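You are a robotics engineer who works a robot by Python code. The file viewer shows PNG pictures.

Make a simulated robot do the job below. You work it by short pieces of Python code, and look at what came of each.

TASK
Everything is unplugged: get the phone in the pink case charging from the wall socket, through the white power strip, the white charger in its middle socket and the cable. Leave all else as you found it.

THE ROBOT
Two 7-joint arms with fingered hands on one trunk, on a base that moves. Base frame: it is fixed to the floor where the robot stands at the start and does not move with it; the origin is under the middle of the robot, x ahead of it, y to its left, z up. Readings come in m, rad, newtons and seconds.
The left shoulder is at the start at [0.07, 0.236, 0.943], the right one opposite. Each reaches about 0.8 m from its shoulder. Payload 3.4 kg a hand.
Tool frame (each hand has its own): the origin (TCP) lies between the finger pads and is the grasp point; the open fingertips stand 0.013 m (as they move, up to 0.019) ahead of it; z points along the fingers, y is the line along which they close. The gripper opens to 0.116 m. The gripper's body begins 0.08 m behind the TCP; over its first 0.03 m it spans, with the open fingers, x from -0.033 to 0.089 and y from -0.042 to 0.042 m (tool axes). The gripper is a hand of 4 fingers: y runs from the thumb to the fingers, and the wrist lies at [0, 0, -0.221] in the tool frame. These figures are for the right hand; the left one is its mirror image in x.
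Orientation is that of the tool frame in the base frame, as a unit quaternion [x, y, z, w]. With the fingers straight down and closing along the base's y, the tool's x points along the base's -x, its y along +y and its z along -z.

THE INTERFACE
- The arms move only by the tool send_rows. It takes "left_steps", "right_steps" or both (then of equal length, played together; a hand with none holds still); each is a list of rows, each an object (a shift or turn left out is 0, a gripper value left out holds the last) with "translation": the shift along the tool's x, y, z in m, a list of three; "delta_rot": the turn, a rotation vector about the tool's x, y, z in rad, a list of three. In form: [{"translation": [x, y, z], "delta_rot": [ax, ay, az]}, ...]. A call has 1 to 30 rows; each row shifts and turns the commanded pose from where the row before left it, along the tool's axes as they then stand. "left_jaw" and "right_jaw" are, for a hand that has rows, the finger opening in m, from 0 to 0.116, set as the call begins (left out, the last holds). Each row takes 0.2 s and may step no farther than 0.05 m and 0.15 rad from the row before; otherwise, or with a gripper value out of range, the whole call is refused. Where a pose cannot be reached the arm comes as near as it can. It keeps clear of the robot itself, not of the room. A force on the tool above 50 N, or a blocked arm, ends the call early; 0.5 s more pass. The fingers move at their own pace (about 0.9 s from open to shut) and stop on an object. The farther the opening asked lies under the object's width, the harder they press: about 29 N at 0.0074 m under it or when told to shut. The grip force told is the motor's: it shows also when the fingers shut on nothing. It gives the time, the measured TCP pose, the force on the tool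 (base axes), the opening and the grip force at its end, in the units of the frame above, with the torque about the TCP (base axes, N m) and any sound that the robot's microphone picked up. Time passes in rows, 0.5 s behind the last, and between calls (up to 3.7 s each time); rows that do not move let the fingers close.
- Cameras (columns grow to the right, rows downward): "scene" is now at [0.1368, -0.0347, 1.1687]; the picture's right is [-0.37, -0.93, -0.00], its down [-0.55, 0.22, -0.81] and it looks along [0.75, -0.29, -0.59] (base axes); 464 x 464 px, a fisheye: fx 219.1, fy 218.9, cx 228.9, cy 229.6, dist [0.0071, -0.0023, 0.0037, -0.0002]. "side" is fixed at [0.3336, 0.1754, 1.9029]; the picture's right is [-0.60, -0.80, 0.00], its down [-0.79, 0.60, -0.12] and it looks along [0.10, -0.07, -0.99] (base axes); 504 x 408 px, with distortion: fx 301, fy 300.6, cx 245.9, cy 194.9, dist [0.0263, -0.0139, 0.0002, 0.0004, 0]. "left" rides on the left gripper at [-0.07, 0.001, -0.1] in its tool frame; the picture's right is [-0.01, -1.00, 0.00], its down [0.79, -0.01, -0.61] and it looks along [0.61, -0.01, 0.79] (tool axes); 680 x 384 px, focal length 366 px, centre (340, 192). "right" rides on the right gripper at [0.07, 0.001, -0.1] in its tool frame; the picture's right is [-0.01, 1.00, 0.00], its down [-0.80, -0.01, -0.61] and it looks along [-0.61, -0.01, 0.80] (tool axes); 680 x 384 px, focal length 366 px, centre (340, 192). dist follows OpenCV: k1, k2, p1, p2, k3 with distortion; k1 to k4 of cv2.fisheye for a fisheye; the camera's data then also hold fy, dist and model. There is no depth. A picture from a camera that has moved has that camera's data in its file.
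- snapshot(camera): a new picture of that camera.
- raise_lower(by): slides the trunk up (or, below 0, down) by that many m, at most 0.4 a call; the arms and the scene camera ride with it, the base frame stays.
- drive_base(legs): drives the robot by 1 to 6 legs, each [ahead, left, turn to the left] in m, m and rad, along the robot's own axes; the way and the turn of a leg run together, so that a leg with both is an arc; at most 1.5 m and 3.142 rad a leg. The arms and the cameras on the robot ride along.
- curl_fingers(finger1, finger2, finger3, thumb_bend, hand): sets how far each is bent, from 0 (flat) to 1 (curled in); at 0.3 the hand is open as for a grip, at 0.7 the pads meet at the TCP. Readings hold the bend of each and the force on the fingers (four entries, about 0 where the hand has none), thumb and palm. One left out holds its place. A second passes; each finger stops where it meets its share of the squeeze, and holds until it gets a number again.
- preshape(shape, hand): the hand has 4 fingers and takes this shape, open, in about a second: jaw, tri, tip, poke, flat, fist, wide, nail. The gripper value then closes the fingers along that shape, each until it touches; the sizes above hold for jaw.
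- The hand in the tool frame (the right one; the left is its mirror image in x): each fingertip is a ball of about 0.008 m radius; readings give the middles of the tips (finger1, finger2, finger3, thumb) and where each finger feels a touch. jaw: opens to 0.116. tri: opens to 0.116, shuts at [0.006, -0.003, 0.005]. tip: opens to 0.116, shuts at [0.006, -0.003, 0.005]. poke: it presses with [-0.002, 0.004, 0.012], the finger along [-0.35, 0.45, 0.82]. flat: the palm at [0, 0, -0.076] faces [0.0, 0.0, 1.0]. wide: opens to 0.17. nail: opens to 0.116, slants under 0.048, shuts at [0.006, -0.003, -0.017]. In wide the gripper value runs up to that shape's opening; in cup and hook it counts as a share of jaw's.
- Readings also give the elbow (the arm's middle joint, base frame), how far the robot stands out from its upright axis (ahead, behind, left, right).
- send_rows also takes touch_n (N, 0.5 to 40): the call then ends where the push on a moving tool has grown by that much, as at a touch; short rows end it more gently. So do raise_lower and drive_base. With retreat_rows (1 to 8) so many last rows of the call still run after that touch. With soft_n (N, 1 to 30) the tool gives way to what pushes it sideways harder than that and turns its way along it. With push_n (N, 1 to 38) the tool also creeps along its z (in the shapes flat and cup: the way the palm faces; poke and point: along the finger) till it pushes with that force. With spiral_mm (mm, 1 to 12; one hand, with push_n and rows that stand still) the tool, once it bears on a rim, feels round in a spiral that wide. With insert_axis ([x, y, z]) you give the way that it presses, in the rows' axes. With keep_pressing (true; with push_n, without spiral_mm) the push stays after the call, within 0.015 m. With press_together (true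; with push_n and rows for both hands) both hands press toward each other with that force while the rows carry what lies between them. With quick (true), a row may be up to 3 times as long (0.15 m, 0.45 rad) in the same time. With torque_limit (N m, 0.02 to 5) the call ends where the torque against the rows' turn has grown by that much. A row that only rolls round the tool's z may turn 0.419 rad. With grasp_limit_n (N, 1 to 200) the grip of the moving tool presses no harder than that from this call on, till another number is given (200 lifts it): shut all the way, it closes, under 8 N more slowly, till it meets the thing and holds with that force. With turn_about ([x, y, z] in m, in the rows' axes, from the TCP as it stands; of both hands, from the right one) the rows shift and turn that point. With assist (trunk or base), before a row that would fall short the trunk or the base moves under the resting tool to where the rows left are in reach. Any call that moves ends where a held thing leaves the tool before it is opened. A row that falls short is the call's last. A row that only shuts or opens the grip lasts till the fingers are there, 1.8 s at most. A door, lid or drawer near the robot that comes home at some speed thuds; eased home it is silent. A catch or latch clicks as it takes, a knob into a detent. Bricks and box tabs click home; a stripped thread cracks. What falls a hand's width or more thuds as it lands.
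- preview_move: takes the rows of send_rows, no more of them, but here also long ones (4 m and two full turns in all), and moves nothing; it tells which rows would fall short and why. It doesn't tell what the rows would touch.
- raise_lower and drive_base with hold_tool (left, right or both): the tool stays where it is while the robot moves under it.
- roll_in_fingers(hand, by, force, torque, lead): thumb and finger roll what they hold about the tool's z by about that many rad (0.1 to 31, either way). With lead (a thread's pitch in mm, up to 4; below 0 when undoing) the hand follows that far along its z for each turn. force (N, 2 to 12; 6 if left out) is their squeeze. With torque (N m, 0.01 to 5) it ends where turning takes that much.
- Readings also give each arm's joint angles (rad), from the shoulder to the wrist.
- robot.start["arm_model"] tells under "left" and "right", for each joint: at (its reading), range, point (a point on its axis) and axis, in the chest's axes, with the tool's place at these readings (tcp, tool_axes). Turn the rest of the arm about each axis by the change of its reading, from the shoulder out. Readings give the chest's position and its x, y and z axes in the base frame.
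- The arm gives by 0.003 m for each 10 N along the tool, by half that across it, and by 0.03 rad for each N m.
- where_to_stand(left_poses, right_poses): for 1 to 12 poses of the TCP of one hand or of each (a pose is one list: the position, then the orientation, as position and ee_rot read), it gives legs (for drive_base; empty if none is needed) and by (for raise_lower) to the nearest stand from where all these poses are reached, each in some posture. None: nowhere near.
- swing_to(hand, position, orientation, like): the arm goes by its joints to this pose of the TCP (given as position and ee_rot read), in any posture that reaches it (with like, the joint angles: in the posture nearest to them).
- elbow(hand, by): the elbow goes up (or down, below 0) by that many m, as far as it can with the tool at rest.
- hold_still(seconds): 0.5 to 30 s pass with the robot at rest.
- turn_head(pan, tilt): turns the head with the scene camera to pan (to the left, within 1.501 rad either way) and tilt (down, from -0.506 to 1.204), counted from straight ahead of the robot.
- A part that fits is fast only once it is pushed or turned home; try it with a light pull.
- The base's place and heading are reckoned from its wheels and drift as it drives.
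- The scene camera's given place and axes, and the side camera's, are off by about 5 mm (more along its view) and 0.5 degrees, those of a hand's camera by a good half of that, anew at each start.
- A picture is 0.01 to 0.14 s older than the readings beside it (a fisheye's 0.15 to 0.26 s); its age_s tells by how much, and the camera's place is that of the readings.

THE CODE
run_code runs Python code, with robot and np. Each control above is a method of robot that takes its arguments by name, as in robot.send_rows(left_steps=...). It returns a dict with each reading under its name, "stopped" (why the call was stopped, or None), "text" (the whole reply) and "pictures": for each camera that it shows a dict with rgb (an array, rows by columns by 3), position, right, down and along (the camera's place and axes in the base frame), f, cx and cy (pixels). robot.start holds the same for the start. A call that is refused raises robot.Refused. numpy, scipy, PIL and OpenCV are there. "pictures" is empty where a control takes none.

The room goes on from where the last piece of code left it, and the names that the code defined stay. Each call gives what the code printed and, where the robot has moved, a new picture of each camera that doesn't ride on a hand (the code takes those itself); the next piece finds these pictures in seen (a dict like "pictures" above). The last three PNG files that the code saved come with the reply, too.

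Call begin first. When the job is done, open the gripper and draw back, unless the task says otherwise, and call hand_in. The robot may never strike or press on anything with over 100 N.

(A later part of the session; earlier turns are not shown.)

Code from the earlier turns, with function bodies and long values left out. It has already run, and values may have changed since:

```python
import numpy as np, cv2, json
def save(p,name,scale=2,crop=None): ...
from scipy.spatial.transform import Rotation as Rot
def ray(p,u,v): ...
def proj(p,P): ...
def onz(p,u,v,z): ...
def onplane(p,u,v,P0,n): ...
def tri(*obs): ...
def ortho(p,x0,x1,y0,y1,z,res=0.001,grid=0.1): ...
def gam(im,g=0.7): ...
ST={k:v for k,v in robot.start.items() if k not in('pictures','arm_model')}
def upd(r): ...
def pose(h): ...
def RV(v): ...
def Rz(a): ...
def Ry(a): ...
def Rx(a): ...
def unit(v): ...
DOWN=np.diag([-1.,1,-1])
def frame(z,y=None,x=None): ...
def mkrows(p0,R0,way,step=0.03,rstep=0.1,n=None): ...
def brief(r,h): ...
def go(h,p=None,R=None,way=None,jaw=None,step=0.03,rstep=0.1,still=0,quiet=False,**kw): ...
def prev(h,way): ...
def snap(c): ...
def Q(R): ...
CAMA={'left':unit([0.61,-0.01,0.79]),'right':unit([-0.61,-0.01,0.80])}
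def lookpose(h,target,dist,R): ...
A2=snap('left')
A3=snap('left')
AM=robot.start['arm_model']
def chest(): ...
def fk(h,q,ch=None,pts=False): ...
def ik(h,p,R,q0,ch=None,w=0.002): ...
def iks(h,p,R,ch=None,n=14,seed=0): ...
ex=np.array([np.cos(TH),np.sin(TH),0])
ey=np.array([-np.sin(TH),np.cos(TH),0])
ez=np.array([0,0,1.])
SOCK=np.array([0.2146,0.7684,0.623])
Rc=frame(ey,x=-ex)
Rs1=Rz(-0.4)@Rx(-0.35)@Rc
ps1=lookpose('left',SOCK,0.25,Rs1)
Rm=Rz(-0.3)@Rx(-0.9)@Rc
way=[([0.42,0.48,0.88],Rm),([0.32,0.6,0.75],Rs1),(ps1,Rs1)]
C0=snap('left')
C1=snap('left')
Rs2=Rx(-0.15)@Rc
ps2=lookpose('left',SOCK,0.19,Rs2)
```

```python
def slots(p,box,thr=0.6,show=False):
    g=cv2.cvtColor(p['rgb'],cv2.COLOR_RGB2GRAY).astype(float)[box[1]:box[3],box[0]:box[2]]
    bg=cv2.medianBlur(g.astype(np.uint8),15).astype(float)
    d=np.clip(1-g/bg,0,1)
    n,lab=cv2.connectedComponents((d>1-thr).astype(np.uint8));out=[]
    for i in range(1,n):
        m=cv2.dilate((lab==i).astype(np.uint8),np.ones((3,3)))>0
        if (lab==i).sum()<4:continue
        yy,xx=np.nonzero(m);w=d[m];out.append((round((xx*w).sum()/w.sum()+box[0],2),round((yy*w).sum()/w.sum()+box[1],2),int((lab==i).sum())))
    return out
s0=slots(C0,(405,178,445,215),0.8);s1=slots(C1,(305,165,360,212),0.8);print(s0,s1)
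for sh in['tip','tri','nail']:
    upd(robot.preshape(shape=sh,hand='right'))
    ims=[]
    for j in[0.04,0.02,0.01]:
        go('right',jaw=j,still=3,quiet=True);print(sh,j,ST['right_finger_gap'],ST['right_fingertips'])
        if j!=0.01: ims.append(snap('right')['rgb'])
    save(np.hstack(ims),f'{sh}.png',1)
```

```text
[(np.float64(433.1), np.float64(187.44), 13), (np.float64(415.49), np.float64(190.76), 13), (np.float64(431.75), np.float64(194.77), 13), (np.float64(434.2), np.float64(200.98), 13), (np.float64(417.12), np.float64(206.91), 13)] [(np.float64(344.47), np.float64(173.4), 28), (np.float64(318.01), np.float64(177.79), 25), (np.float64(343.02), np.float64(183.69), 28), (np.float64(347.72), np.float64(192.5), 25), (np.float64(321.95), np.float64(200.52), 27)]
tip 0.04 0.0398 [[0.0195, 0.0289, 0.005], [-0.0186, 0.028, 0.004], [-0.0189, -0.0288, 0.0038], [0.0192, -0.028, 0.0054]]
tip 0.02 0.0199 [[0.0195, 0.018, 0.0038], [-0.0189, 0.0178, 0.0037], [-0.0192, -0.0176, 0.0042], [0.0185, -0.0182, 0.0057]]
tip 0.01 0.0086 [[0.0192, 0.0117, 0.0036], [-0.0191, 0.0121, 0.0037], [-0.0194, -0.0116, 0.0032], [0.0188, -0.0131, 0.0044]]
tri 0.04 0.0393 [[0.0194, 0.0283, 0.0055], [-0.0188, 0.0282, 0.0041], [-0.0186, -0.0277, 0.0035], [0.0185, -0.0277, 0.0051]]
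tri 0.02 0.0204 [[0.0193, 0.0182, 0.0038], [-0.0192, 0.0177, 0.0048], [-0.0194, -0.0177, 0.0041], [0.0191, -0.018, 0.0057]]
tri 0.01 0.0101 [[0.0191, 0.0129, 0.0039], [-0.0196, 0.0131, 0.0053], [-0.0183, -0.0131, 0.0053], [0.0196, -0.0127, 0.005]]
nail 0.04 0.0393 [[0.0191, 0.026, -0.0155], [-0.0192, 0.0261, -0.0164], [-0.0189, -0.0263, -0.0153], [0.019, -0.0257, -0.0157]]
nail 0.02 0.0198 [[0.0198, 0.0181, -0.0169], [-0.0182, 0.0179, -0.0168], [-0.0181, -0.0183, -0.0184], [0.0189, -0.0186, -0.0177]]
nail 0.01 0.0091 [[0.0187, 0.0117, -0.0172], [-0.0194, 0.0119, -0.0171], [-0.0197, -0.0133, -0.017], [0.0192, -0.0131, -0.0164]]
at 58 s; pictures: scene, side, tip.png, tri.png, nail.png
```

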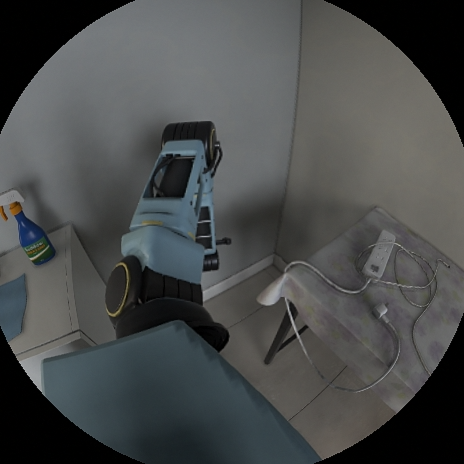

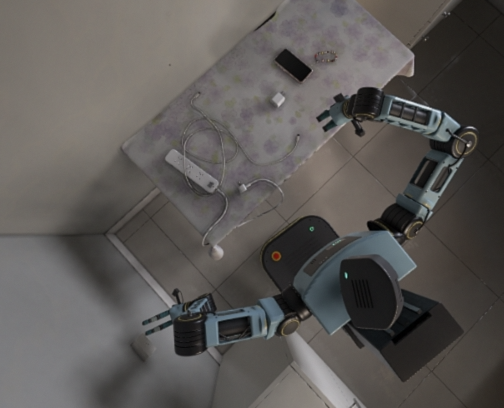

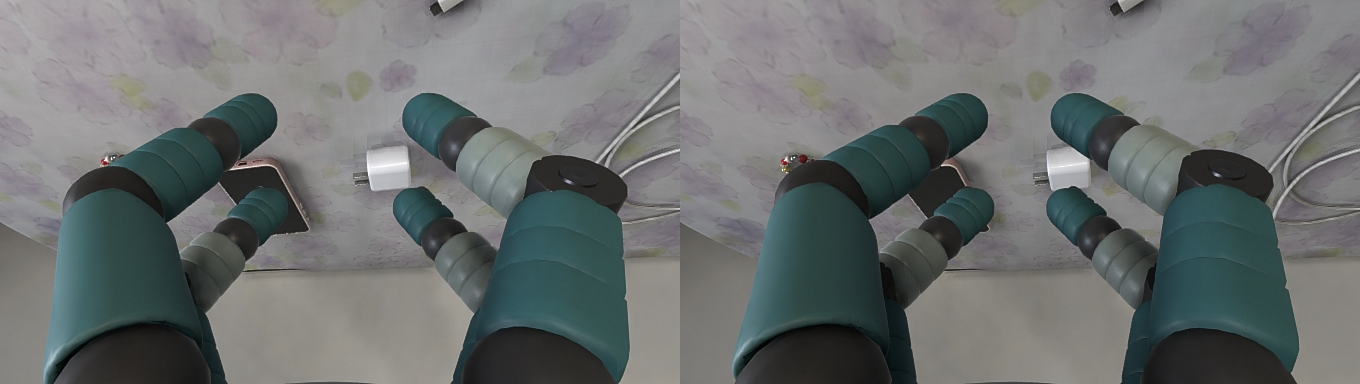

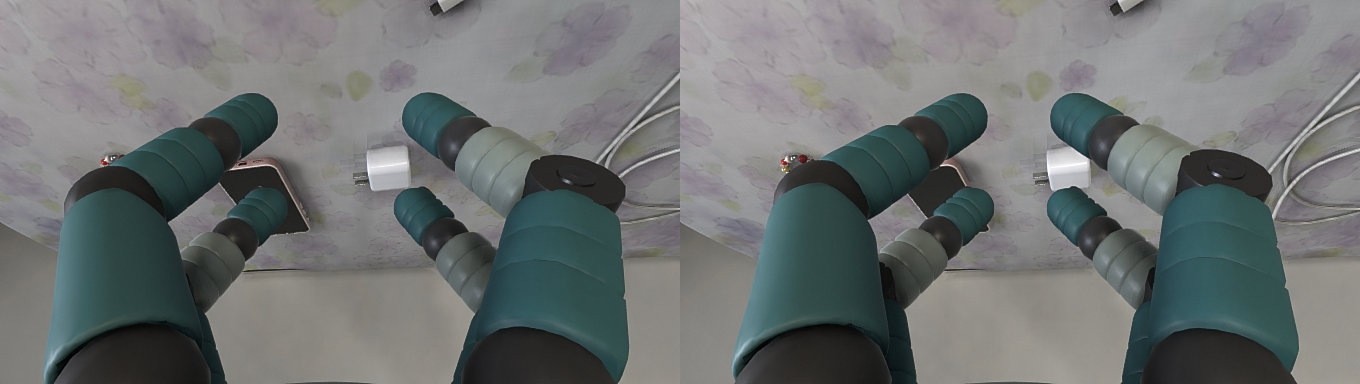

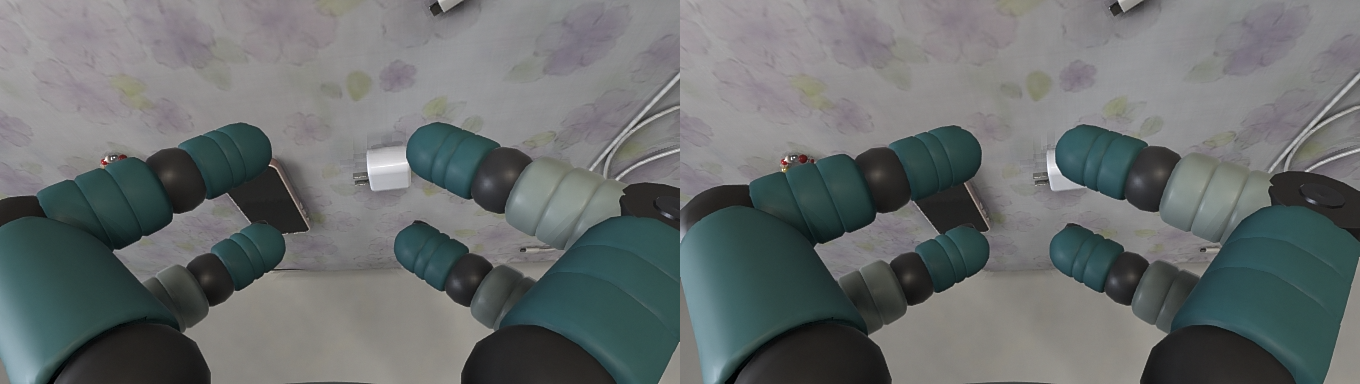

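```python
order0=[0,1,2,3,4]
W=[]
for a,b in zip(s0,s1):
    X,e=tri((C0,a[0],a[1]),(C1,b[0],b[1]));W.append(X);print(X,e)
W=np.array(W);print('pair',W[0]-W[3],np.linalg.norm(W[0]-W[3]),'mid',(W[0]+W[3])/2)
SOCK=(W[0]+W[3])/2
for nm,a,b in[('c1',(749,320),(494,262)),('c2',(918,283),(762,215)),('c3',(932,459),(793,462)),('c4',(773,506),(555,530))]:
    print(nm,tri((C0,a[0]/2,a[1]/2),(C1,b[0]/2,b[1]/2)))
# mains plug
for nm,a,b in[('pin top tip',(844,444),(698,306)),('pin top base',(835,497),(690,363)),('back top',(825,592),(680,460)),('relief end',(943,549),(814,407)),('led',(527,286),(274,117))]:
    print(nm,tri((A2,a[0]/2,a[1]/2),(A3,b[0]/2,b[1]/2)))
c,C=chest()
Rup=frame(ey,x=-ez)
for dz in(0,-0.12,-0.24):
    print(dz);iks('left',SOCK-0.03*ey-0.019*ez,Rup,(c+[0,0,dz],C),n=10)
```

```text
[0.2313 0.756  0.6212] [0.0001, 0.0001]
[0.2325 0.7561 0.6387] [0.0001, 0.0001]
[0.225  0.7552 0.6232] [0.0001, 0.0001]
[0.2181 0.7556 0.6207] [0.0, 0.0]
[0.2175 0.7543 0.6388] [0.0, 0.0]
pair [0.0132 0.0004 0.0005] 0.01326161803551277 mid [0.2247 0.7558 0.6209]
c1 (array([0.2695, 0.754 , 0.6752]), [0.0002, 0.0002])
c2 (array([0.2668, 0.7608, 0.5905]), [0.0008, 0.0008])
c3 (array([0.1824, 0.7509, 0.5902]), [0.0003, 0.0003])
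c4 (array([0.1856, 0.7466, 0.6751]), [0.0, 0.0])
pin top tip (array([0.5058, 0.0847, 0.7735]), [0.0, 0.0])
pin top base (array([0.4903, 0.0865, 0.7723]), [0.0001, 0.0001])
back top (array([0.4634, 0.0891, 0.7747]), [0.0003, 0.0003])
relief end (array([0.4738, 0.0525, 0.7647]), [0.0001, 0.0001])
led (array([0.5487, 0.1736, 0.7781]), [0.0001, 0.0001])
0
0.31 [ 0.8   1.36 -1.93  1.45  0.18 -1.69 -2.  ] elbow [0.12 0.5  0.88]
0.3 [ 0.4   1.37 -1.46  1.45  0.08 -1.7  -2.07] elbow [0.1  0.5  0.87]
0.22 [ 0.26 -0.12  1.29  1.45 -2.19 -0.48 -2.78] elbow [0.15 0.23 0.68]
0.22 [ 0.26 -0.12  1.28  1.45 -2.17 -0.49 -2.79] elbow [0.15 0.23 0.68]
0.06 [ 0.03 -0.02  1.01  1.45 -1.76 -0.7  -2.94] elbow [0.09 0.26 0.67]
0.02 [ 0.67 -0.14  1.77  1.45  2.84 -0.36 -1.91] elbow [0.23 0.23 0.72]
0.02 [ 1.27  0.28  2.55  1.45 -1.68  0.93  1.83] elbow [0.31 0.33 0.84]
0.02 [ 0.5  -0.16  1.57  1.45 -2.84 -0.36 -2.35] elbow [0.2  0.22 0.7 ]
0.02 [-0.42  1.16 -0.34  1.45  2.84  1.67  0.79] elbow [0.05 0.48 0.82]
-0.12
0.25 [ 0.68  1.74 -1.55  1.85  0.09 -1.76 -2.25] elbow [0.06 0.51 0.84]
0.17 [ 0.84 -0.23  1.69  1.85 -0.81  0.05  1.58] elbow [0.27 0.2  0.64]
0.1 [ 0.77 -0.23  1.64  1.85 -2.57 -0.04 -2.9 ] elbow [0.26 0.2  0.63]
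0.07 [-1.09  2.46 -0.55  1.85 -2.27  1.35  1.63] elbow [0.26 0.42 0.89]
0.06 [ 0.78 -0.23  1.64  1.85 -2.8  -0.04 -2.68] elbow [0.26 0.2  0.63]
0.02 [ 0.81 -0.23  1.67  1.85  2.84 -0.04 -2.05] elbow [0.26 0.2  0.63]
0.02 [ 0.77 -0.23  1.63  1.85 -2.48 -0.04 -2.98] elbow [0.26 0.2  0.62]
0.02 [ 0.77 -0.23  1.63  1.85 -2.48 -0.04 -2.98] elbow [0.26 0.2  0.62]
0.02 [ 1.94  1.94 -2.55  1.85 -0.24 -1.74 -2.58] elbow [-0.    0.5   0.77]
-0.24
0.28 [ 0.85  2.03 -1.42  2.09  0.13 -1.73 -2.55] elbow [-0.    0.5   0.77]
0.19 [ 0.98 -0.21  1.51  2.09 -0.56 -0.24  1.11] elbow [0.3  0.21 0.55]
0.13 [ 1.03 -0.21  1.54  2.09  2.73  0.22 -2.21] elbow [0.3  0.21 0.56]
0.02 [ 1.84  2.12 -2.06  2.09 -0.23 -1.71 -2.98] elbow [-0.04  0.48  0.66]
0.02 [-0.48  2.55 -0.82  2.09 -2.4   1.35  1.36] elbow [0.19 0.41 0.88]
at 58 s; pictures: none, as the robot has not moved
```

```python
def simpath(h,q,way,ch=None,verbose=True):
    q=np.array(q,float);p,R=fk(h,q,ch);rg=np.array(AM[h]['range']);worst=9;emax=0
    for p1,R1 in way:
        p1=np.array(p1);rv=Rot.from_matrix(R.T@R1).as_rotvec();k=max(1,int(np.linalg.norm(p1-p)/0.04),int(np.linalg.norm(rv)/0.15))
        for i in range(1,k+1):
            qq=q+0.03*(rg.mean(1)-q)
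            q,e=ik(h,p+(p1-p)*i/k,R@RV(rv*i/k),qq,ch,0.004);worst=min(worst,np.min(np.minimum(q-rg[:,0],rg[:,1]-q)));emax=max(emax,e)
        p,R=p1,R1
        if verbose:print(q.round(2),'margin',round(worst,2),'err',round(emax,4),'elbow',fk(h,q,ch,True)[2][3].round(2))
    return q
def camup_L(az,el=0): 
    a=np.array([np.cos(az)*np.cos(el),np.sin(az)*np.cos(el),np.sin(el)]);return frame(a,x=-ez)
wayb=[(SOCK-0.12*ey-0.019*ez,Rup),([0.35,0.58,0.8],camup_L(1.2,-0.3)),([0.5,0.35,0.92],camup_L(0.3,-0.3)),([0.52,0.1,0.95],camup_L(-0.6,-0.3))]
for q in([0.8,1.36,-1.93,1.45,0.18,-1.69,-2.0],[0.26,-0.12,1.29,1.45,-2.19,-0.48,-2.78],[0.26,-0.12,1.29,1.45,0.95,0.48,0.36]):
    print('from',q);simpath('left',q,wayb)
```

```text
from [0.8, 1.36, -1.93, 1.45, 0.18, -1.69, -2.0]
[ 0.77  1.3  -1.87  1.67  0.2  -1.97 -1.99] margin 0.04 err 0.0 elbow [0.13 0.49 0.87]
[ 0.96  1.91 -1.35  2.41  0.2  -1.62 -2.72] margin 0.04 err 0.0 elbow [0.02 0.51 0.98]
[ 0.15  2.02 -0.06  2.49  0.56 -1.07 -2.98] margin 0.02 err 0.021 elbow [0.08 0.49 1.06]
[-0.3   2.31  0.48  2.31  0.31 -0.31 -2.75] margin 0.02 err 0.021 elbow [0.15 0.43 1.12]
from [0.26, -0.12, 1.29, 1.45, -2.19, -0.48, -2.78]
[ 0.16 -0.38  1.14  1.67 -2.14 -0.62 -2.82] margin 0.02 err 0.0001 elbow [0.12 0.16 0.68]
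[-0.07 -0.38  0.82  2.1  -1.91 -0.23 -2.98] margin 0.02 err 0.1133 elbow [0.07 0.16 0.68]
[-0.6   1.57  0.8   2.49 -2.63  1.29 -0.23] margin 0.02 err 0.1225 elbow [0.1  0.51 0.95]
[-0.59  2.09  0.8   2.31 -2.4   0.45 -0.22] margin 0.02 err 0.1225 elbow [0.17 0.47 1.06]
from [0.26, -0.12, 1.29, 1.45, 0.95, 0.48, 0.36]
[ 0.16 -0.38  1.14  1.67  1.    0.62  0.32] margin 0.02 err 0.0001 elbow [0.12 0.16 0.68]
[ 0.04 -0.12  0.66  2.41  2.53  1.16 -1.25] margin 0.02 err 0.0002 elbow [0.1  0.22 0.67]
[ 0.5  -0.38  0.31  2.49  2.84  1.54 -1.98] margin 0.02 err 0.021 elbow [0.22 0.15 0.73]
[ 0.44 -0.38 -0.36  2.39  2.84  1.65 -1.79] margin 0.02 err 0.0747 elbow [0.2  0.13 0.73]
at 58 s; pictures: none, as the robot has not moved
```

```python
upd(robot.preshape(shape='jaw',hand='left'))
go('left',way=[([0.32,0.6,0.75],Rs1),([0.42,0.48,0.88],Rm),([0.45,0.38,0.93],Rx(0.3)@Ry(-0.3)@DOWN)])
print(ST['left_joint angles'],ST['left_elbow'])
upd(robot.turn_head(pan=0.2,tilt=0.85))
r=upd(robot.raise_lower(by=0.15));brief(r,'left');print(ST['chest position'])
def handL(az,el=0,roll=0):
    a=np.array([np.cos(az)*np.cos(el),np.sin(az)*np.cos(el),np.sin(el)]);return frame(a,x=-ez)@Rz(roll)
RhL=handL(-0.5,0,0);print(RhL)
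q,e=ik('left',np.array([0.53,0.08,0.92]),RhL,[0.5,0.3,-0.4,1.4,1.5,-0.4,0]);print(q,e,fk('left',q,pts=True)[2])
```

```text
[left] t=63.6 p=[0.449  0.3807 0.9272] z=[ 0.294  0.285 -0.912] y=[-0.001  0.955  0.298] F=[0.9, -0.4, 0.1] T=[-0.01, -0.01, -0.01] gap=0.1156 gf=0.1 stop=None
    ["left joints allow a turn about the tool's z of: [1.92, -4.189]"]
[-0.047, 2.241, 0.342, 1.946, -1.262, 1.426, -1.079] [0.1056, 0.4465, 1.1188]
[left] t=67.6 p=[0.4487 0.3808 1.0767] z=[ 0.292  0.285 -0.913] y=[-0.     0.955  0.298] F=[0.0, -0.2, -0.5] T=[0.0, 0.0, 0.0] gap=0.1156 gf=0.1 stop=None
[0.0023, -0.0004, 1.0918]
[[ 0.      0.4794  0.8776]
 [ 0.      0.8776 -0.4794]
 [-1.      0.      0.    ]]
[-0.1968 -0.2215 -0.0805  2.175   0.7576 -0.6847  0.6783] 8.60681119047307e-05 [[0.0702 0.1701 1.0917]
 [0.0702 0.237  1.0916]
 [0.0546 0.2189 1.0131]
 [0.0463 0.1743 0.8249]
 [0.1466 0.1737 0.8379]
 [0.3357 0.1862 0.9198]
 [0.3839 0.1599 0.9198]]
at 68 s; pictures: scene, side
```

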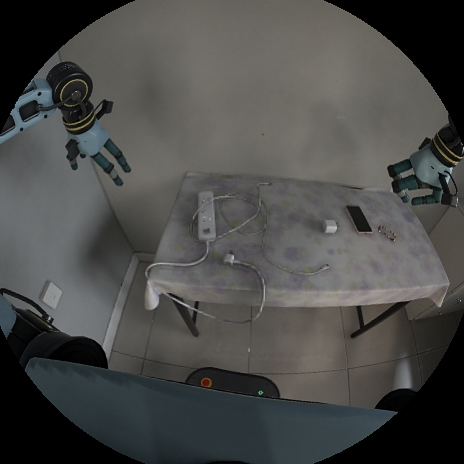

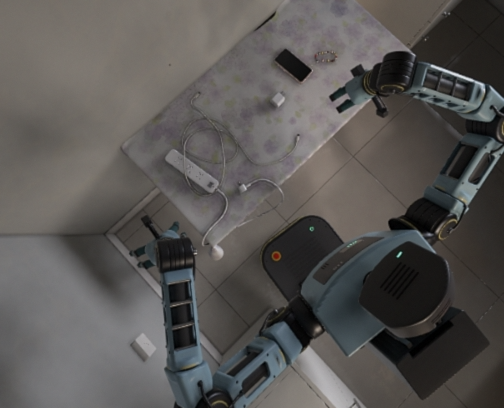

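```python
upd(robot.preshape(shape='jaw',hand='right'))
Rp=Rz(1.2)@DOWN
way=[([0.48,-0.15,0.93],Rz(0.6)@DOWN),([0.455,-0.03,0.86],Rp)]
prev('right',way)
go('right',way=way);print(ST['right_joint angles'],ST['right_elbow'])
D1=snap('right');save(D1,'a.png',2)
go('right',[0.42,-0.01,0.82],Rz(0.9)@DOWN)
D2=snap('right');save(D2,'b.png',2)
```

```text
6 every row is in reach
right fingertips at the last pose, as now bent (base frame): [[0.388, -0.024, 0.855], [0.402, 0.011, 0.855], [0.519, -0.034, 0.855], [0.506, -0.07, 0.855]]
[right] t=72.6 p=[ 0.4533 -0.0296  0.8607] z=[-0.003  0.001 -1.   ] y=[-0.933  0.36   0.003] F=[-0.1, 0.0, 0.3] T=[0.0, 0.01, 0.01] gap=0.1161 gf=0.1 stop=None
    ["right joints allow a turn about the tool's z of: [1.396, -4.538]"]
[1.824, 0.342, -1.894, 1.655, -1.346, 1.319, 1.613] [0.332, -0.3032, 1.1505]
[right] t=73.9 p=[ 0.4219 -0.0085  0.8182] z=[ 0.005  0.003 -1.   ] y=[-0.782  0.623 -0.003] F=[-0.1, 0.3, 0.3] T=[0.01, 0.02, -0.01] gap=0.1161 gf=0.1 stop=None
    ["right joints allow a turn about the tool's z of: [1.396, -5.061]"]
at 74 s; pictures: scene, side, a.png, b.png
```

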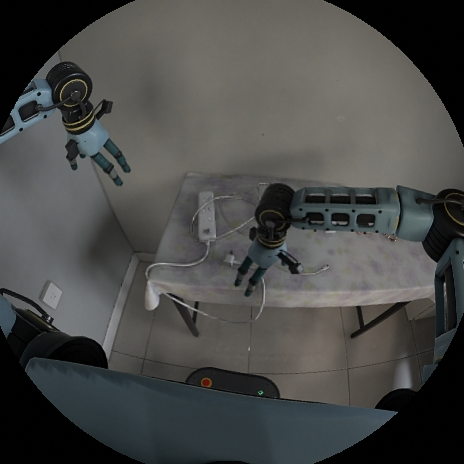

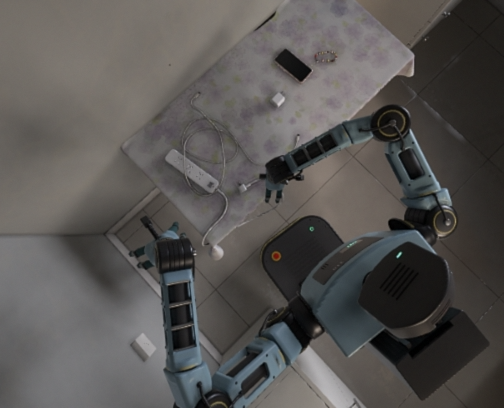

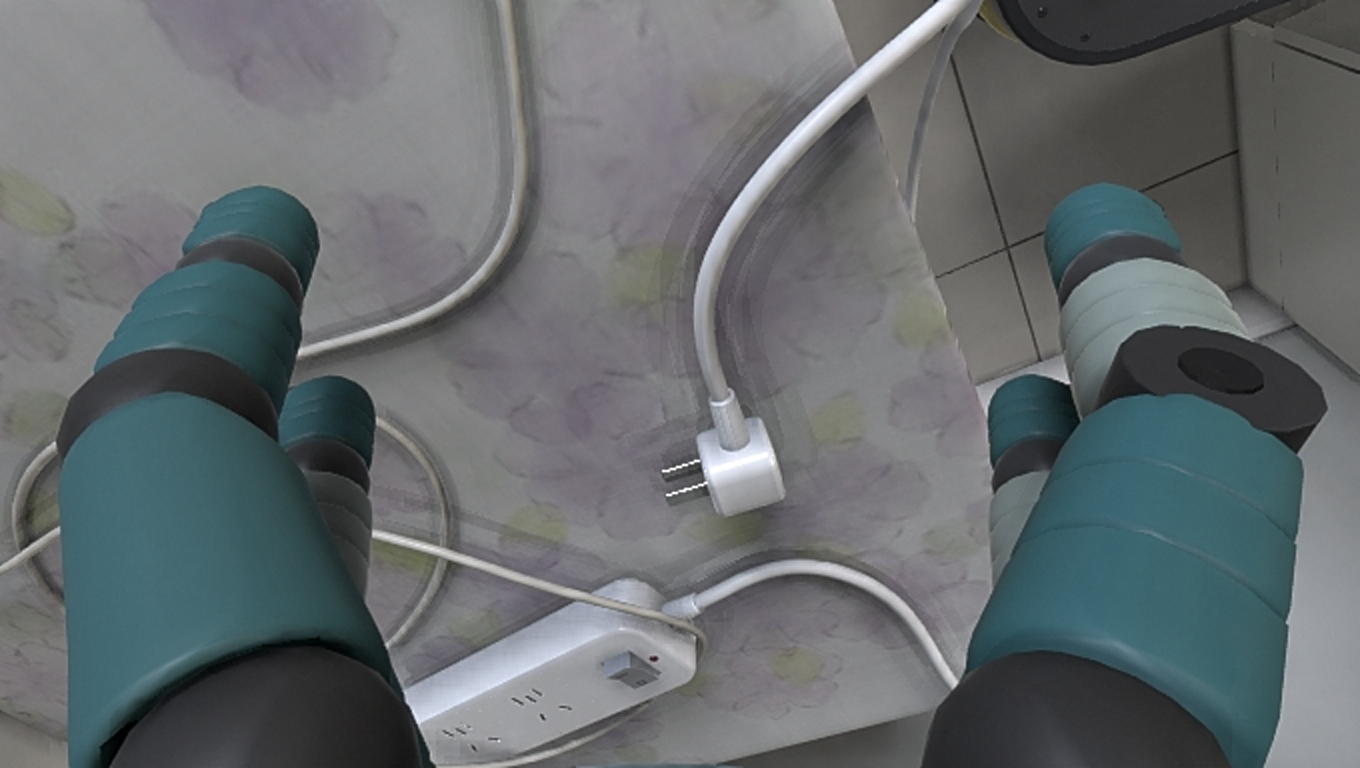

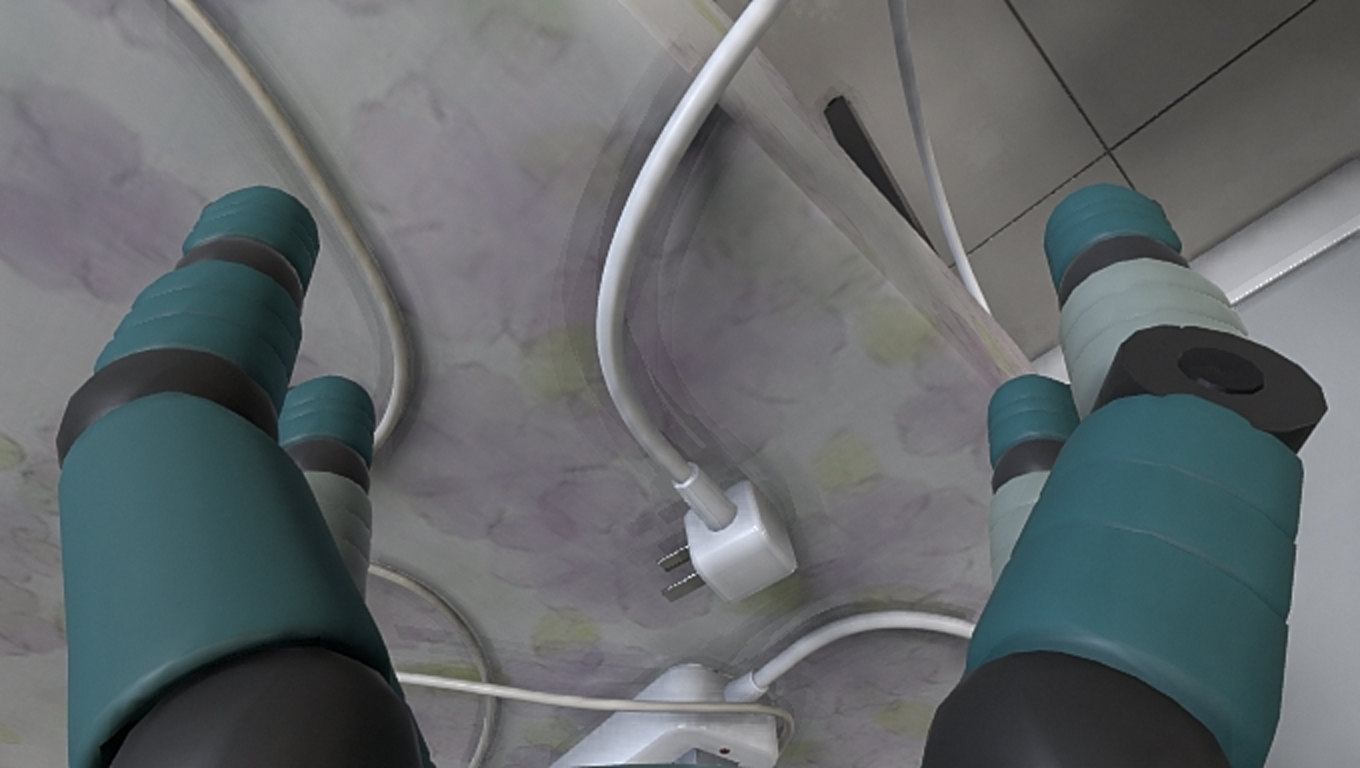

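```python
def pdist(P,poly):
    poly=np.array(poly,float);a=poly[:-1];b=poly[1:];d=b-a
    t=np.clip(((P[:,None]-a)*d).sum(2)/(d*d).sum(1),0,1)
    return np.linalg.norm(P[:,None]-(a+t[...,None]*d),axis=2).min(1)
def curve(p,pts,others,zs=np.arange(0.72,0.81,0.0005)):
    out=[]
    for u,v in pts:
        P=np.array([onz(p,u,v,z) for z in zs]);es=[pdist(proj(q,P),poly) for q,poly in others]
        i=np.argmin(sum(e**2 for e in es));out.append(P[i]);print(P[i],[round(e[i],1) for e in es],[zs[np.argmin(e)].round(4) for e in es])
    return np.array(out)
d1=np.array([(722,397),(710,360),(705,320),(708,280),(722,240),(748,200),(785,158),(830,113),(880,68)])/2
d2=np.array([(684,475),(655,447),(625,405),(610,360),(608,310),(616,260),(636,208),(664,157),(700,100),(735,48),(770,0)])/2
a3=np.array([(814,407),(860,411),(910,422),(960,442),(1000,472),(1027,510),(1037,550),(1030,585)])/2
CP=curve(D1,d1,[(D2,d2),(A3,a3)])
print(np.cumsum(np.linalg.norm(np.diff(CP,axis=0),axis=1))+0.034)
print(tri((D1,722/2,397/2),(D2,684/2,475/2),(A3,814/2,407/2)))
print('table edge',curve(D1,np.array([(880,135),(940,290)])/2,[(D2,np.array([(620,0),(720,105),(1010,385)])/2),(A3,np.array([(320,632),(1080,566)])/2)]))
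```

```text
[0.4714 0.0542 0.7665] [np.float64(2.1), np.float64(6.2)] [np.float64(0.7695), np.float64(0.766)]
[0.4706 0.0405 0.7635] [np.float64(4.3), np.float64(2.4)] [np.float64(0.7705), np.float64(0.761)]
[0.4661 0.0235 0.7665] [np.float64(3.6), np.float64(4.4)] [np.float64(0.772), np.float64(0.76)]
[0.4598 0.0087 0.77  ] [np.float64(0.2), np.float64(3.8)] [np.float64(0.77), np.float64(0.7825)]
[ 0.4516 -0.0022  0.7705] [np.float64(1.0), np.float64(1.3)] [np.float64(0.769), np.float64(0.7455)]
[ 0.4411 -0.0106  0.77  ] [np.float64(0.5), np.float64(0.3)] [np.float64(0.771), np.float64(0.77)]
[ 0.4284 -0.0172  0.7675] [np.float64(2.3), np.float64(1.0)] [np.float64(0.7715), np.float64(0.7665)]
[ 0.4137 -0.0219  0.761 ] [np.float64(2.1), np.float64(0.9)] [np.float64(0.766), np.float64(0.7605)]
[ 0.3978 -0.0256  0.753 ] [np.float64(2.0), np.float64(5.4)] [np.float64(0.758), np.float64(0.7525)]
[0.0481 0.0659 0.0824 0.096  0.1095 0.1241 0.1407 0.159 ]
(array([0.4728, 0.0537, 0.7657]), [0.0016, 0.0002, 0.0017])
[ 0.401  -0.006   0.7485] [np.float64(0.5), np.float64(0.5)] [np.float64(0.7495), np.float64(0.748)]
[0.393  0.0533 0.7465] [np.float64(0.9), np.float64(0.3)] [np.float64(0.7445), np.float64(0.747)]
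table edge [[ 0.401  -0.006   0.7485]
 [ 0.393   0.0533  0.7465]]
at 74 s; pictures: none, as the robot has not moved
```

```python
pL=np.array([0.62,0.33,1.0]);RL=handL(0.0,-0.15,-0.8)
q,e=ik('left',pL,RL,[0.3,0.2,0.0,1.5,1.2,-0.4,0.8]);print(q,e,fk('left',q,pts=True)[2][3])
q0=np.array(ST['left_joint angles'])
for t in np.linspace(0,1,8):
    a,b,P=fk('left',q0+(q-q0)*t,pts=True);print(a,P[3],P[5])
```

```text
[ 0.397  -0.2327  0.4335  2.0577  0.2915 -1.0551  1.7989] 6.902100441861706e-05 [0.1986 0.1875 0.8551]
[0.4477 0.384  1.0781] [0.1062 0.4496 1.2665] [0.3822 0.321  1.2801]
[0.4851 0.2976 1.0921] [0.0961 0.4971 1.1855] [0.3675 0.3805 1.2606]
[0.5057 0.2639 1.1833] [0.0973 0.5131 1.093 ] [0.3578 0.4238 1.2237]
[0.5098 0.3205 1.2727] [0.1104 0.4958 1.0017] [0.3554 0.4468 1.1763]
[0.5162 0.4287 1.2829] [0.1328 0.4472 0.9239] [0.3607 0.4474 1.1263]
[0.5443 0.502  1.1985] [0.1594 0.3733 0.8698] [0.3723 0.4261 1.0815]
[0.5899 0.4701 1.0764] [0.1837 0.2831 0.8461] [0.3872 0.3854 1.0487]
[0.62 0.33 1.  ] [0.1986 0.1875 0.8551] [0.401 0.33  1.033]
at 74 s; pictures: none, as the robot has not moved
```

```python
r=upd(robot.swing_to(hand='left',position=pL.tolist(),orientation=Q(RL),like=[0.3,0.1,0.1,2.0,0.3,-1.0,1.6]));brief(r,'left');print(ST['left_joint angles'],ST['left_elbow'])
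Rp=Rz(0.894)@DOWN
go('right',[0.4525,0.0037,0.80],Rp,jaw=0.035,still=2)
go('right',[0.4525,0.0037,0.7735],Rp,touch_n=4)
save(snap('right'),'a.png',2);print(ST['right_fingertips'])
```

```text
[left] t=78.1 p=[0.6209 0.3321 0.9993] z=[ 0.989 -0.    -0.15 ] y=[-0.107  0.699 -0.707] F=[0.0, 0.6, 0.4] T=[0.01, -0.01, -0.01] gap=0.1156 gf=0.1 stop=None
[-0.586, 2.227, 0.154, 2.061, 2.859, 0.777, 1.663] [0.1868, 0.4489, 1.22]
[right] t=79.5 p=[0.4504 0.0012 0.8024] z=[ 0.003 -0.001 -1.   ] y=[-0.78   0.625 -0.003] F=[0.3, -0.5, 0.2] T=[-0.02, -0.02, 0.0] gap=0.0382 gf=4.5 stop=None
    ["right joints allow a turn about the tool's z of: [1.047, -4.887]"]
[right] t=81.3 p=[0.454  0.0044 0.7732] z=[-0.006  0.004 -1.   ] y=[-0.778  0.628  0.007] F=[0.4, 1.3, 1.1] T=[-0.04, 0.03, 0.03] gap=0.0345 gf=0.0 stop=None
    ["right joints allow a turn about the tool's z of: [1.047, -4.887]"]
[[0.0186, 0.0249, 0.0051], [-0.0193, 0.0251, 0.0047], [-0.0199, -0.0249, 0.0058], [0.019, -0.0259, 0.0043]]
at 81 s; pictures: scene, side, a.png
```

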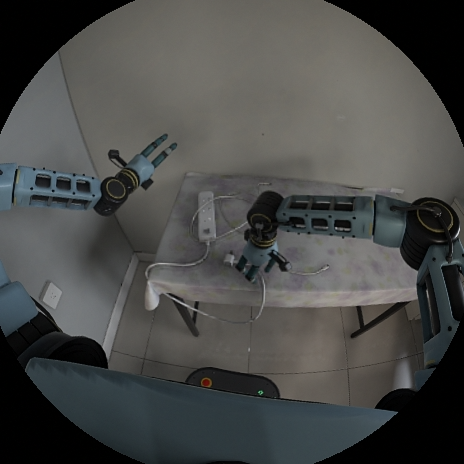

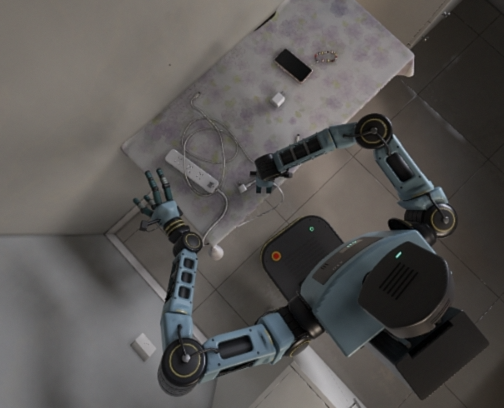

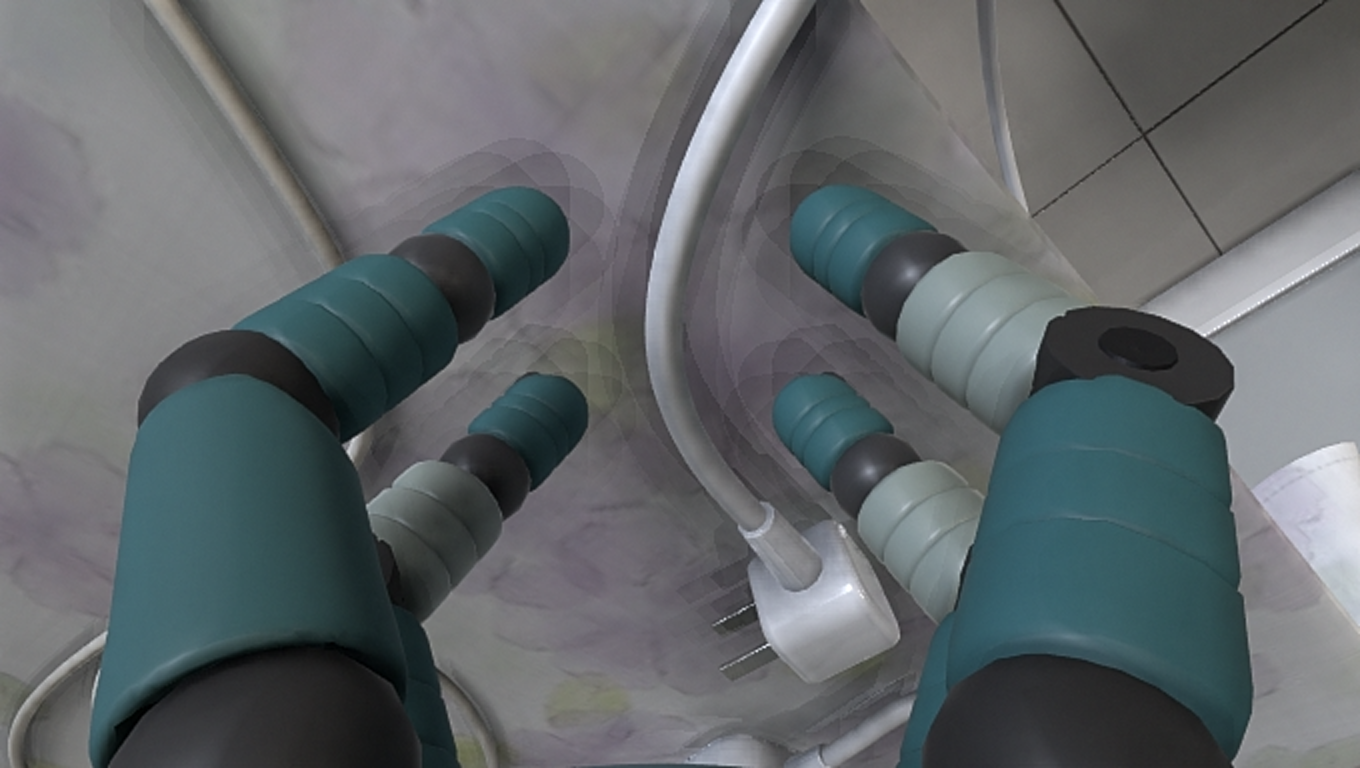

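```python
r=upd(robot.elbow(hand='left',by=-0.3));brief(r,'left');print(ST['left_joint angles'],ST['left_elbow'])
```

```text
[left] t=81.7 p=[0.6208 0.3318 0.9993] z=[ 0.989 -0.002 -0.149] y=[-0.106  0.698 -0.708] F=[-0.4, 0.6, -0.5] T=[0.0, -0.04, -0.04] gap=0.1156 gf=0.0 stop=None
    ['left hand out of reach, approached as far as the arm can: row 1']
[-0.585, 2.227, 0.154, 2.061, 2.861, 0.777, 1.663] [0.1884, 0.4491, 1.2176]
at 82 s; pictures: scene, side
```

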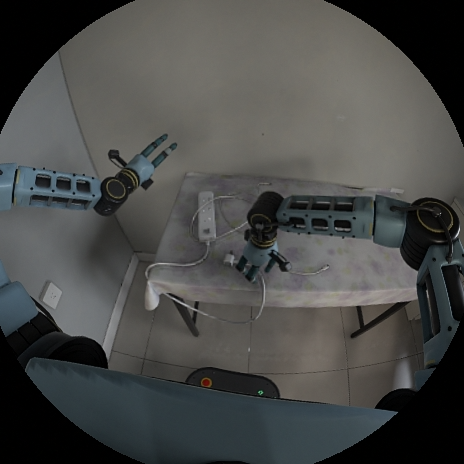

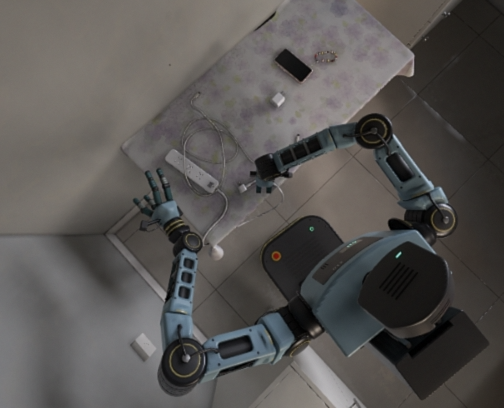

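```python
def swingq(h,q,do=True):
    q=np.array(q,float);q0=np.array(ST[h+'_joint angles'])
    p,R=fk(h,q)
    if not do:
        for t in np.linspace(0,1,7):
            a,b,P=fk(h,q0+(q-q0)*t,pts=True);print(a,b[:,2].round(2),b[:,0].round(2),P[3],P[5])
        return
    try:
        r=upd(robot.swing_to(hand=h,position=p.tolist(),orientation=Q(R),like=q.tolist()));brief(r,h);print(ST[h+'_joint angles'],ST[h+'_elbow'])
    except robot.Refused as e: print('refused',e)
qa=[0.25,0.45,0.0,1.45,1.7,0.5,0.5]
swingq('left',qa,False)
```

```text
[0.6191 0.3328 1.0018] [ 0.99 -0.   -0.15] [-0.1  -0.72 -0.69] [0.1891 0.4528 1.2188] [0.3999 0.3329 1.0342]
[0.6225 0.4201 1.0631] [0.99 0.1  0.06] [ 0.12 -0.64 -0.76] [0.1401 0.4933 1.1702] [0.4027 0.3973 1.0489]
[0.6067 0.5014 1.0872] [0.95 0.23 0.22] [ 0.31 -0.52 -0.8 ] [0.1047 0.5113 1.1032] [0.3965 0.4511 1.0389]
[0.589  0.5606 1.0731] [0.89 0.35 0.3 ] [ 0.43 -0.38 -0.82] [0.0893 0.505  1.0277] [0.3926 0.4836 1.0057]
[0.5852 0.5846 1.0305] [0.83 0.45 0.33] [ 0.47 -0.26 -0.84] [0.096  0.4751 0.9551] [0.4006 0.486  0.9579]
[0.6042 0.5644 0.9777] [0.81 0.5  0.31] [ 0.44 -0.17 -0.88] [0.1218 0.4242 0.8967] [0.425  0.4534 0.9099]
[0.6452 0.4963 0.9369] [0.82 0.5  0.27] [ 0.37 -0.12 -0.92] [0.1599 0.3569 0.8613] [0.4629 0.3852 0.8778]
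at 82 s; pictures: none, as the robot has not moved
```

```python
qa=[0.3,0.45,0.0,1.5,1.7,0.4,0.5]
swingq('left',qa)
print('to handover');prev('left',[([0.66,0.25,0.95],handL(0,0,-0.8)),([0.6,0.0,0.93],handL(-0.6,0,-1.57))])
print('to socket');prev('left',[([0.45,0.62,0.85],handL(1.0,-0.2)),(SOCK-0.10*ey+0.12*ez+0.05*ex,Rup)])
```

```text
refused it found no way there; nothing moved
to handover
6 left hand would fall short: row 5, 6 (row 5: joint 1, 2 at its end (1 is at the shoulder); short by 0.063 m and 0.227 rad; another posture of the arm reaches the last pose; with assist the robot looks for a place from which the rows are in reach)
left fingertips at the last pose, as now bent (base frame): [[0.615, 0.011, 0.865], [0.592, -0.02, 0.865], [0.593, -0.02, 0.997], [0.615, 0.011, 0.997]]
to socket
8 left hand would fall short: row 1, 2, 3, 4, 5, 6, 7, 8 (row 1: joint 2, 5 at its end (1 is at the shoulder); short by 0.035 m and 0.122 rad; another posture of the arm reaches the last pose; with assist the robot looks for a place from which the rows are in reach)
left fingertips at the last pose, as now bent (base frame): [[0.219, 0.656, 0.76], [0.219, 0.655, 0.722], [0.35, 0.672, 0.722], [0.35, 0.672, 0.76]]
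at 82 s; pictures: scene, side
```

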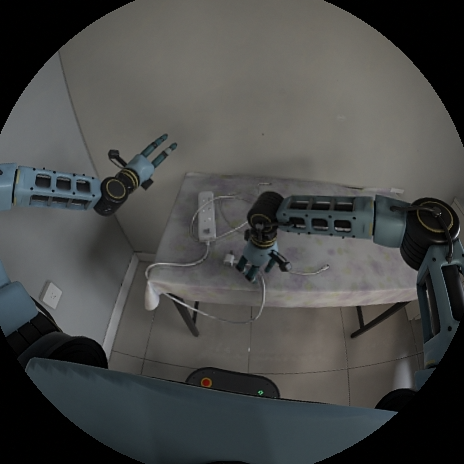

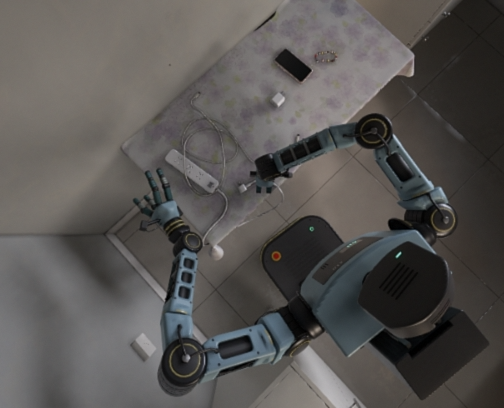

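```python
q0=np.array(ST['left_joint angles']);qa=np.array(qa)
for t in(0.25,0.5,0.75,1.0):
    q=q0+(qa-q0)*t;print('want',q.round(2));swingq('left',q)
    if np.abs(np.array(ST['left_joint angles'])-q).max()>0.5:break
```

```text
want [-0.36  1.78  0.12  1.92  2.57  0.68  1.37]
[left] t=83.7 p=[0.6157 0.452  1.0824] z=[0.981 0.136 0.139] y=[-0.024  0.796 -0.605] F=[-0.5, -0.2, -0.7] T=[0.01, -0.01, -0.01] gap=0.1156 gf=0.1 stop=None
[-0.386, 2.306, -0.188, 1.927, 2.573, 0.942, 1.93] [0.1654, 0.4428, 1.247]
at 84 s; pictures: scene, side
```

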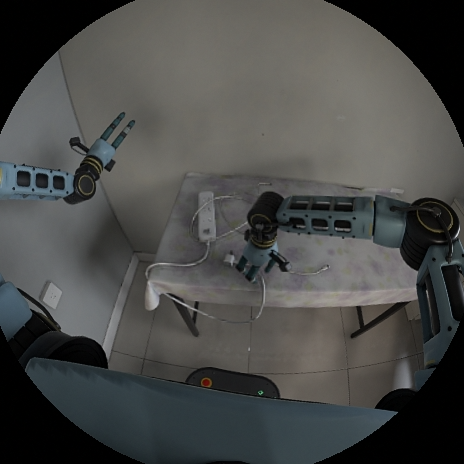

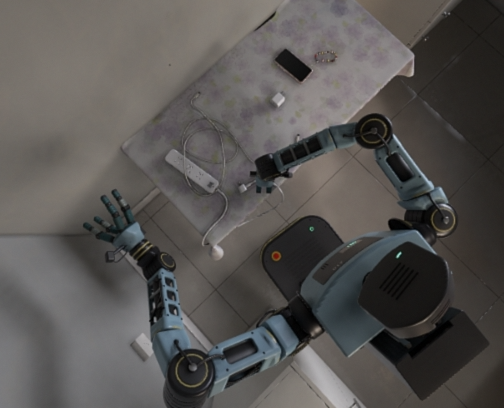

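```python
r=upd(robot.elbow(hand='left',by=-0.33));brief(r,'left');print(ST['left_joint angles'],ST['left_elbow'])
```

```text
[left] t=85.3 p=[0.6156 0.4515 1.0819] z=[0.981 0.137 0.138] y=[-0.026  0.796 -0.604] F=[-0.6, -0.2, 0.2] T=[-0.02, -0.02, 0.01] gap=0.1156 gf=0.1 stop=None
    ['left hand out of reach, approached as far as the arm can: row 1']
[-0.567, 1.639, 0.422, 1.93, 2.642, 0.604, 1.161] [0.11, 0.5064, 1.1012]
at 85 s; pictures: scene, side
```

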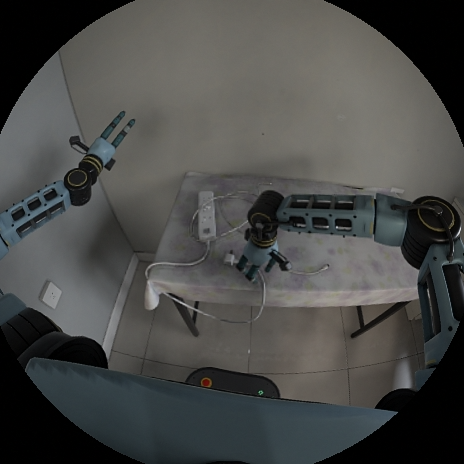

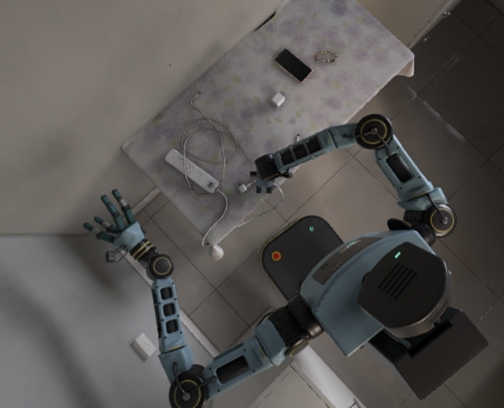

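```python
r=upd(robot.elbow(hand='left',by=-0.2));brief(r,'left');print(ST['left_joint angles'],ST['left_elbow'])
if ST['left_elbow'][2]>1.0:
    p,R=pose('left');go('left',p+[-0.04,0.02,0]);print(ST['left_joint angles'],ST['left_elbow'])
    r=upd(robot.elbow(hand='left',by=-0.25));brief(r,'left');print(ST['left_joint angles'],ST['left_elbow'])
```

```text
[left] t=86.1 p=[0.6163 0.4517 1.0814] z=[0.982 0.132 0.138] y=[-0.022  0.796 -0.605] F=[0.6, -0.9, 0.7] T=[-0.04, 0.02, -0.03] gap=0.1156 gf=0.2 stop=None
    ['left hand out of reach, approached as far as the arm can: row 1']
[-0.586, 1.632, 0.456, 1.93, 2.66, 0.595, 1.14] [0.1099, 0.5091, 1.094]
[left] t=87.1 p=[0.5744 0.4728 1.0825] z=[0.982 0.135 0.136] y=[-0.025  0.796 -0.605] F=[0.2, 0.6, -0.2] T=[-0.01, -0.02, -0.01] gap=0.1156 gf=0.0 stop=None
    ["left joints allow a turn about the tool's z of: [4.014, -2.269]"]
[-0.618, 1.312, 0.613, 2.03, 2.77, 0.44, 0.782] [0.0584, 0.5058, 1.0365]
[left] t=87.8 p=[0.5757 0.4723 1.082 ] z=[0.981 0.137 0.138] y=[-0.026  0.796 -0.604] F=[-1.0, -0.3, 0.4] T=[-0.01, 0.03, 0.02] gap=0.1156 gf=0.1 stop=None
    ['left hand out of reach, approached as far as the arm can: row 1']
[-0.492, 1.255, 0.529, 2.032, 2.854, 0.421, 0.641] [0.0576, 0.5015, 1.0171]
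at 88 s; pictures: scene, side
```

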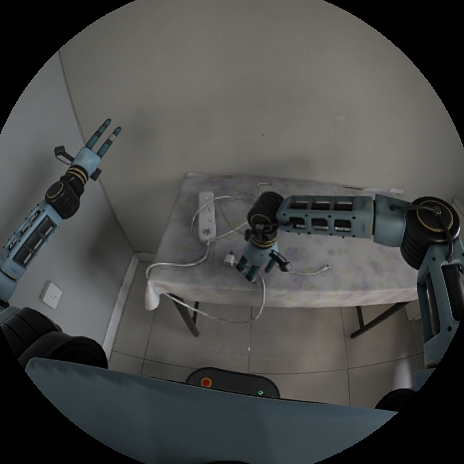

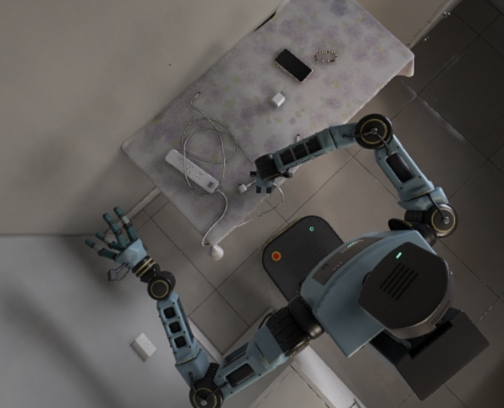

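```python
for it in range(2):
    q=np.array(ST['left_joint angles']);dq=q[4]-1.8;q[4]=1.8;q[5]=0.7;q[6]+=dq*0.5
    p,R=fk('left',q);print(p,R[:,2])
    if p[1]>0.66 or p[2]<0.9: print('skip');break
    go('left',p,R);print(ST['left_joint angles'],ST['left_elbow'])
    r=upd(robot.elbow(hand='left',by=-0.12));brief(r,'left');print(ST['left_joint angles'],ST['left_elbow'])
    if ST['left_elbow'][2]<0.92:break
```

```text
[0.5202 0.4647 1.2009] [0.7357 0.0889 0.6714]
[left] t=90.0 p=[0.5193 0.4652 1.1984] z=[0.733 0.085 0.675] y=[ 0.056  0.981 -0.185] F=[0.4, -0.6, -0.3] T=[0.03, -0.01, -0.01] gap=0.1156 gf=0.2 stop=None
    ["left joints allow a turn about the tool's z of: [6.283, -1.745]"]
[-0.051, 0.778, 0.424, 2.023, 1.457, 0.227, 1.155] [0.0835, 0.4332, 0.9061]
[left] t=91.8 p=[0.5194 0.4647 1.1985] z=[0.733 0.087 0.675] y=[ 0.056  0.981 -0.187] F=[1.1, 0.5, 0.6] T=[0.03, 0.01, -0.03] gap=0.1156 gf=0.0 stop=None
    ['left hand out of reach, approached as far as the arm can: row 1']
[0.087, 0.555, 0.471, 2.023, -0.136, 0.042, 2.587] [0.1155, 0.3917, 0.8709]
at 92 s; pictures: scene, side
```

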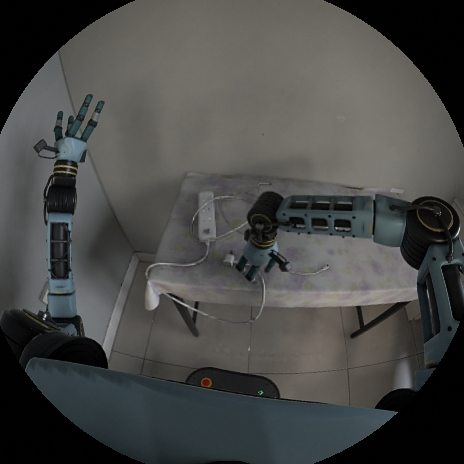

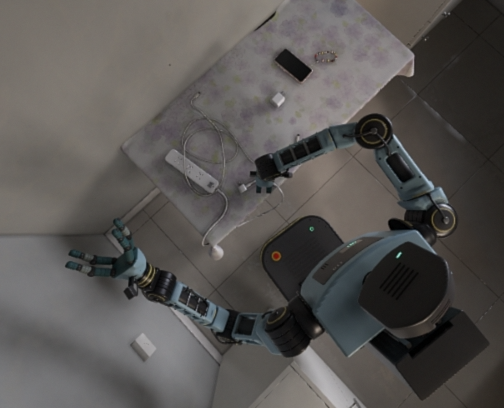

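```python
w_mid=([0.58,0.5,0.95],handL(0.7,0.0))
print('to socket');prev('left',[w_mid,([0.4,0.66,0.85],handL(1.25,0)),(SOCK-0.08*ey+0.13*ez,Rup),(SOCK-0.02*ey+0.13*ez,Rup)])
print('to handover');prev('left',[w_mid,([0.66,0.25,0.95],handL(0,0,-0.8)),([0.6,0.0,0.93],handL(-0.6,0,-1.57))])
go('left',*w_mid);print(ST['left_joint angles'],ST['left_elbow'])
```

```text
to socket
12 every row is in reach
left fingertips at the last pose, as now bent (base frame): [[0.161, 0.733, 0.774], [0.161, 0.733, 0.736], [0.292, 0.749, 0.735], [0.292, 0.749, 0.773]]
to handover
12 every row is in reach
left fingertips at the last pose, as now bent (base frame): [[0.616, 0.013, 0.865], [0.593, -0.018, 0.865], [0.594, -0.018, 0.997], [0.616, 0.013, 0.997]]
[left] t=94.5 p=[0.5795 0.4986 0.9518] z=[0.766 0.643 0.002] y=[-0.643  0.766  0.002] F=[-0.9, -0.6, 0.1] T=[0.04, -0.03, -0.02] gap=0.1156 gf=0.1 stop=None
    ["left joints allow a turn about the tool's z of: [6.283, -1.222]"]
[0.138, 0.187, 0.258, 1.89, -0.688, -0.682, 2.292] [0.1358, 0.2934, 0.8325]
at 95 s; pictures: scene, side
```

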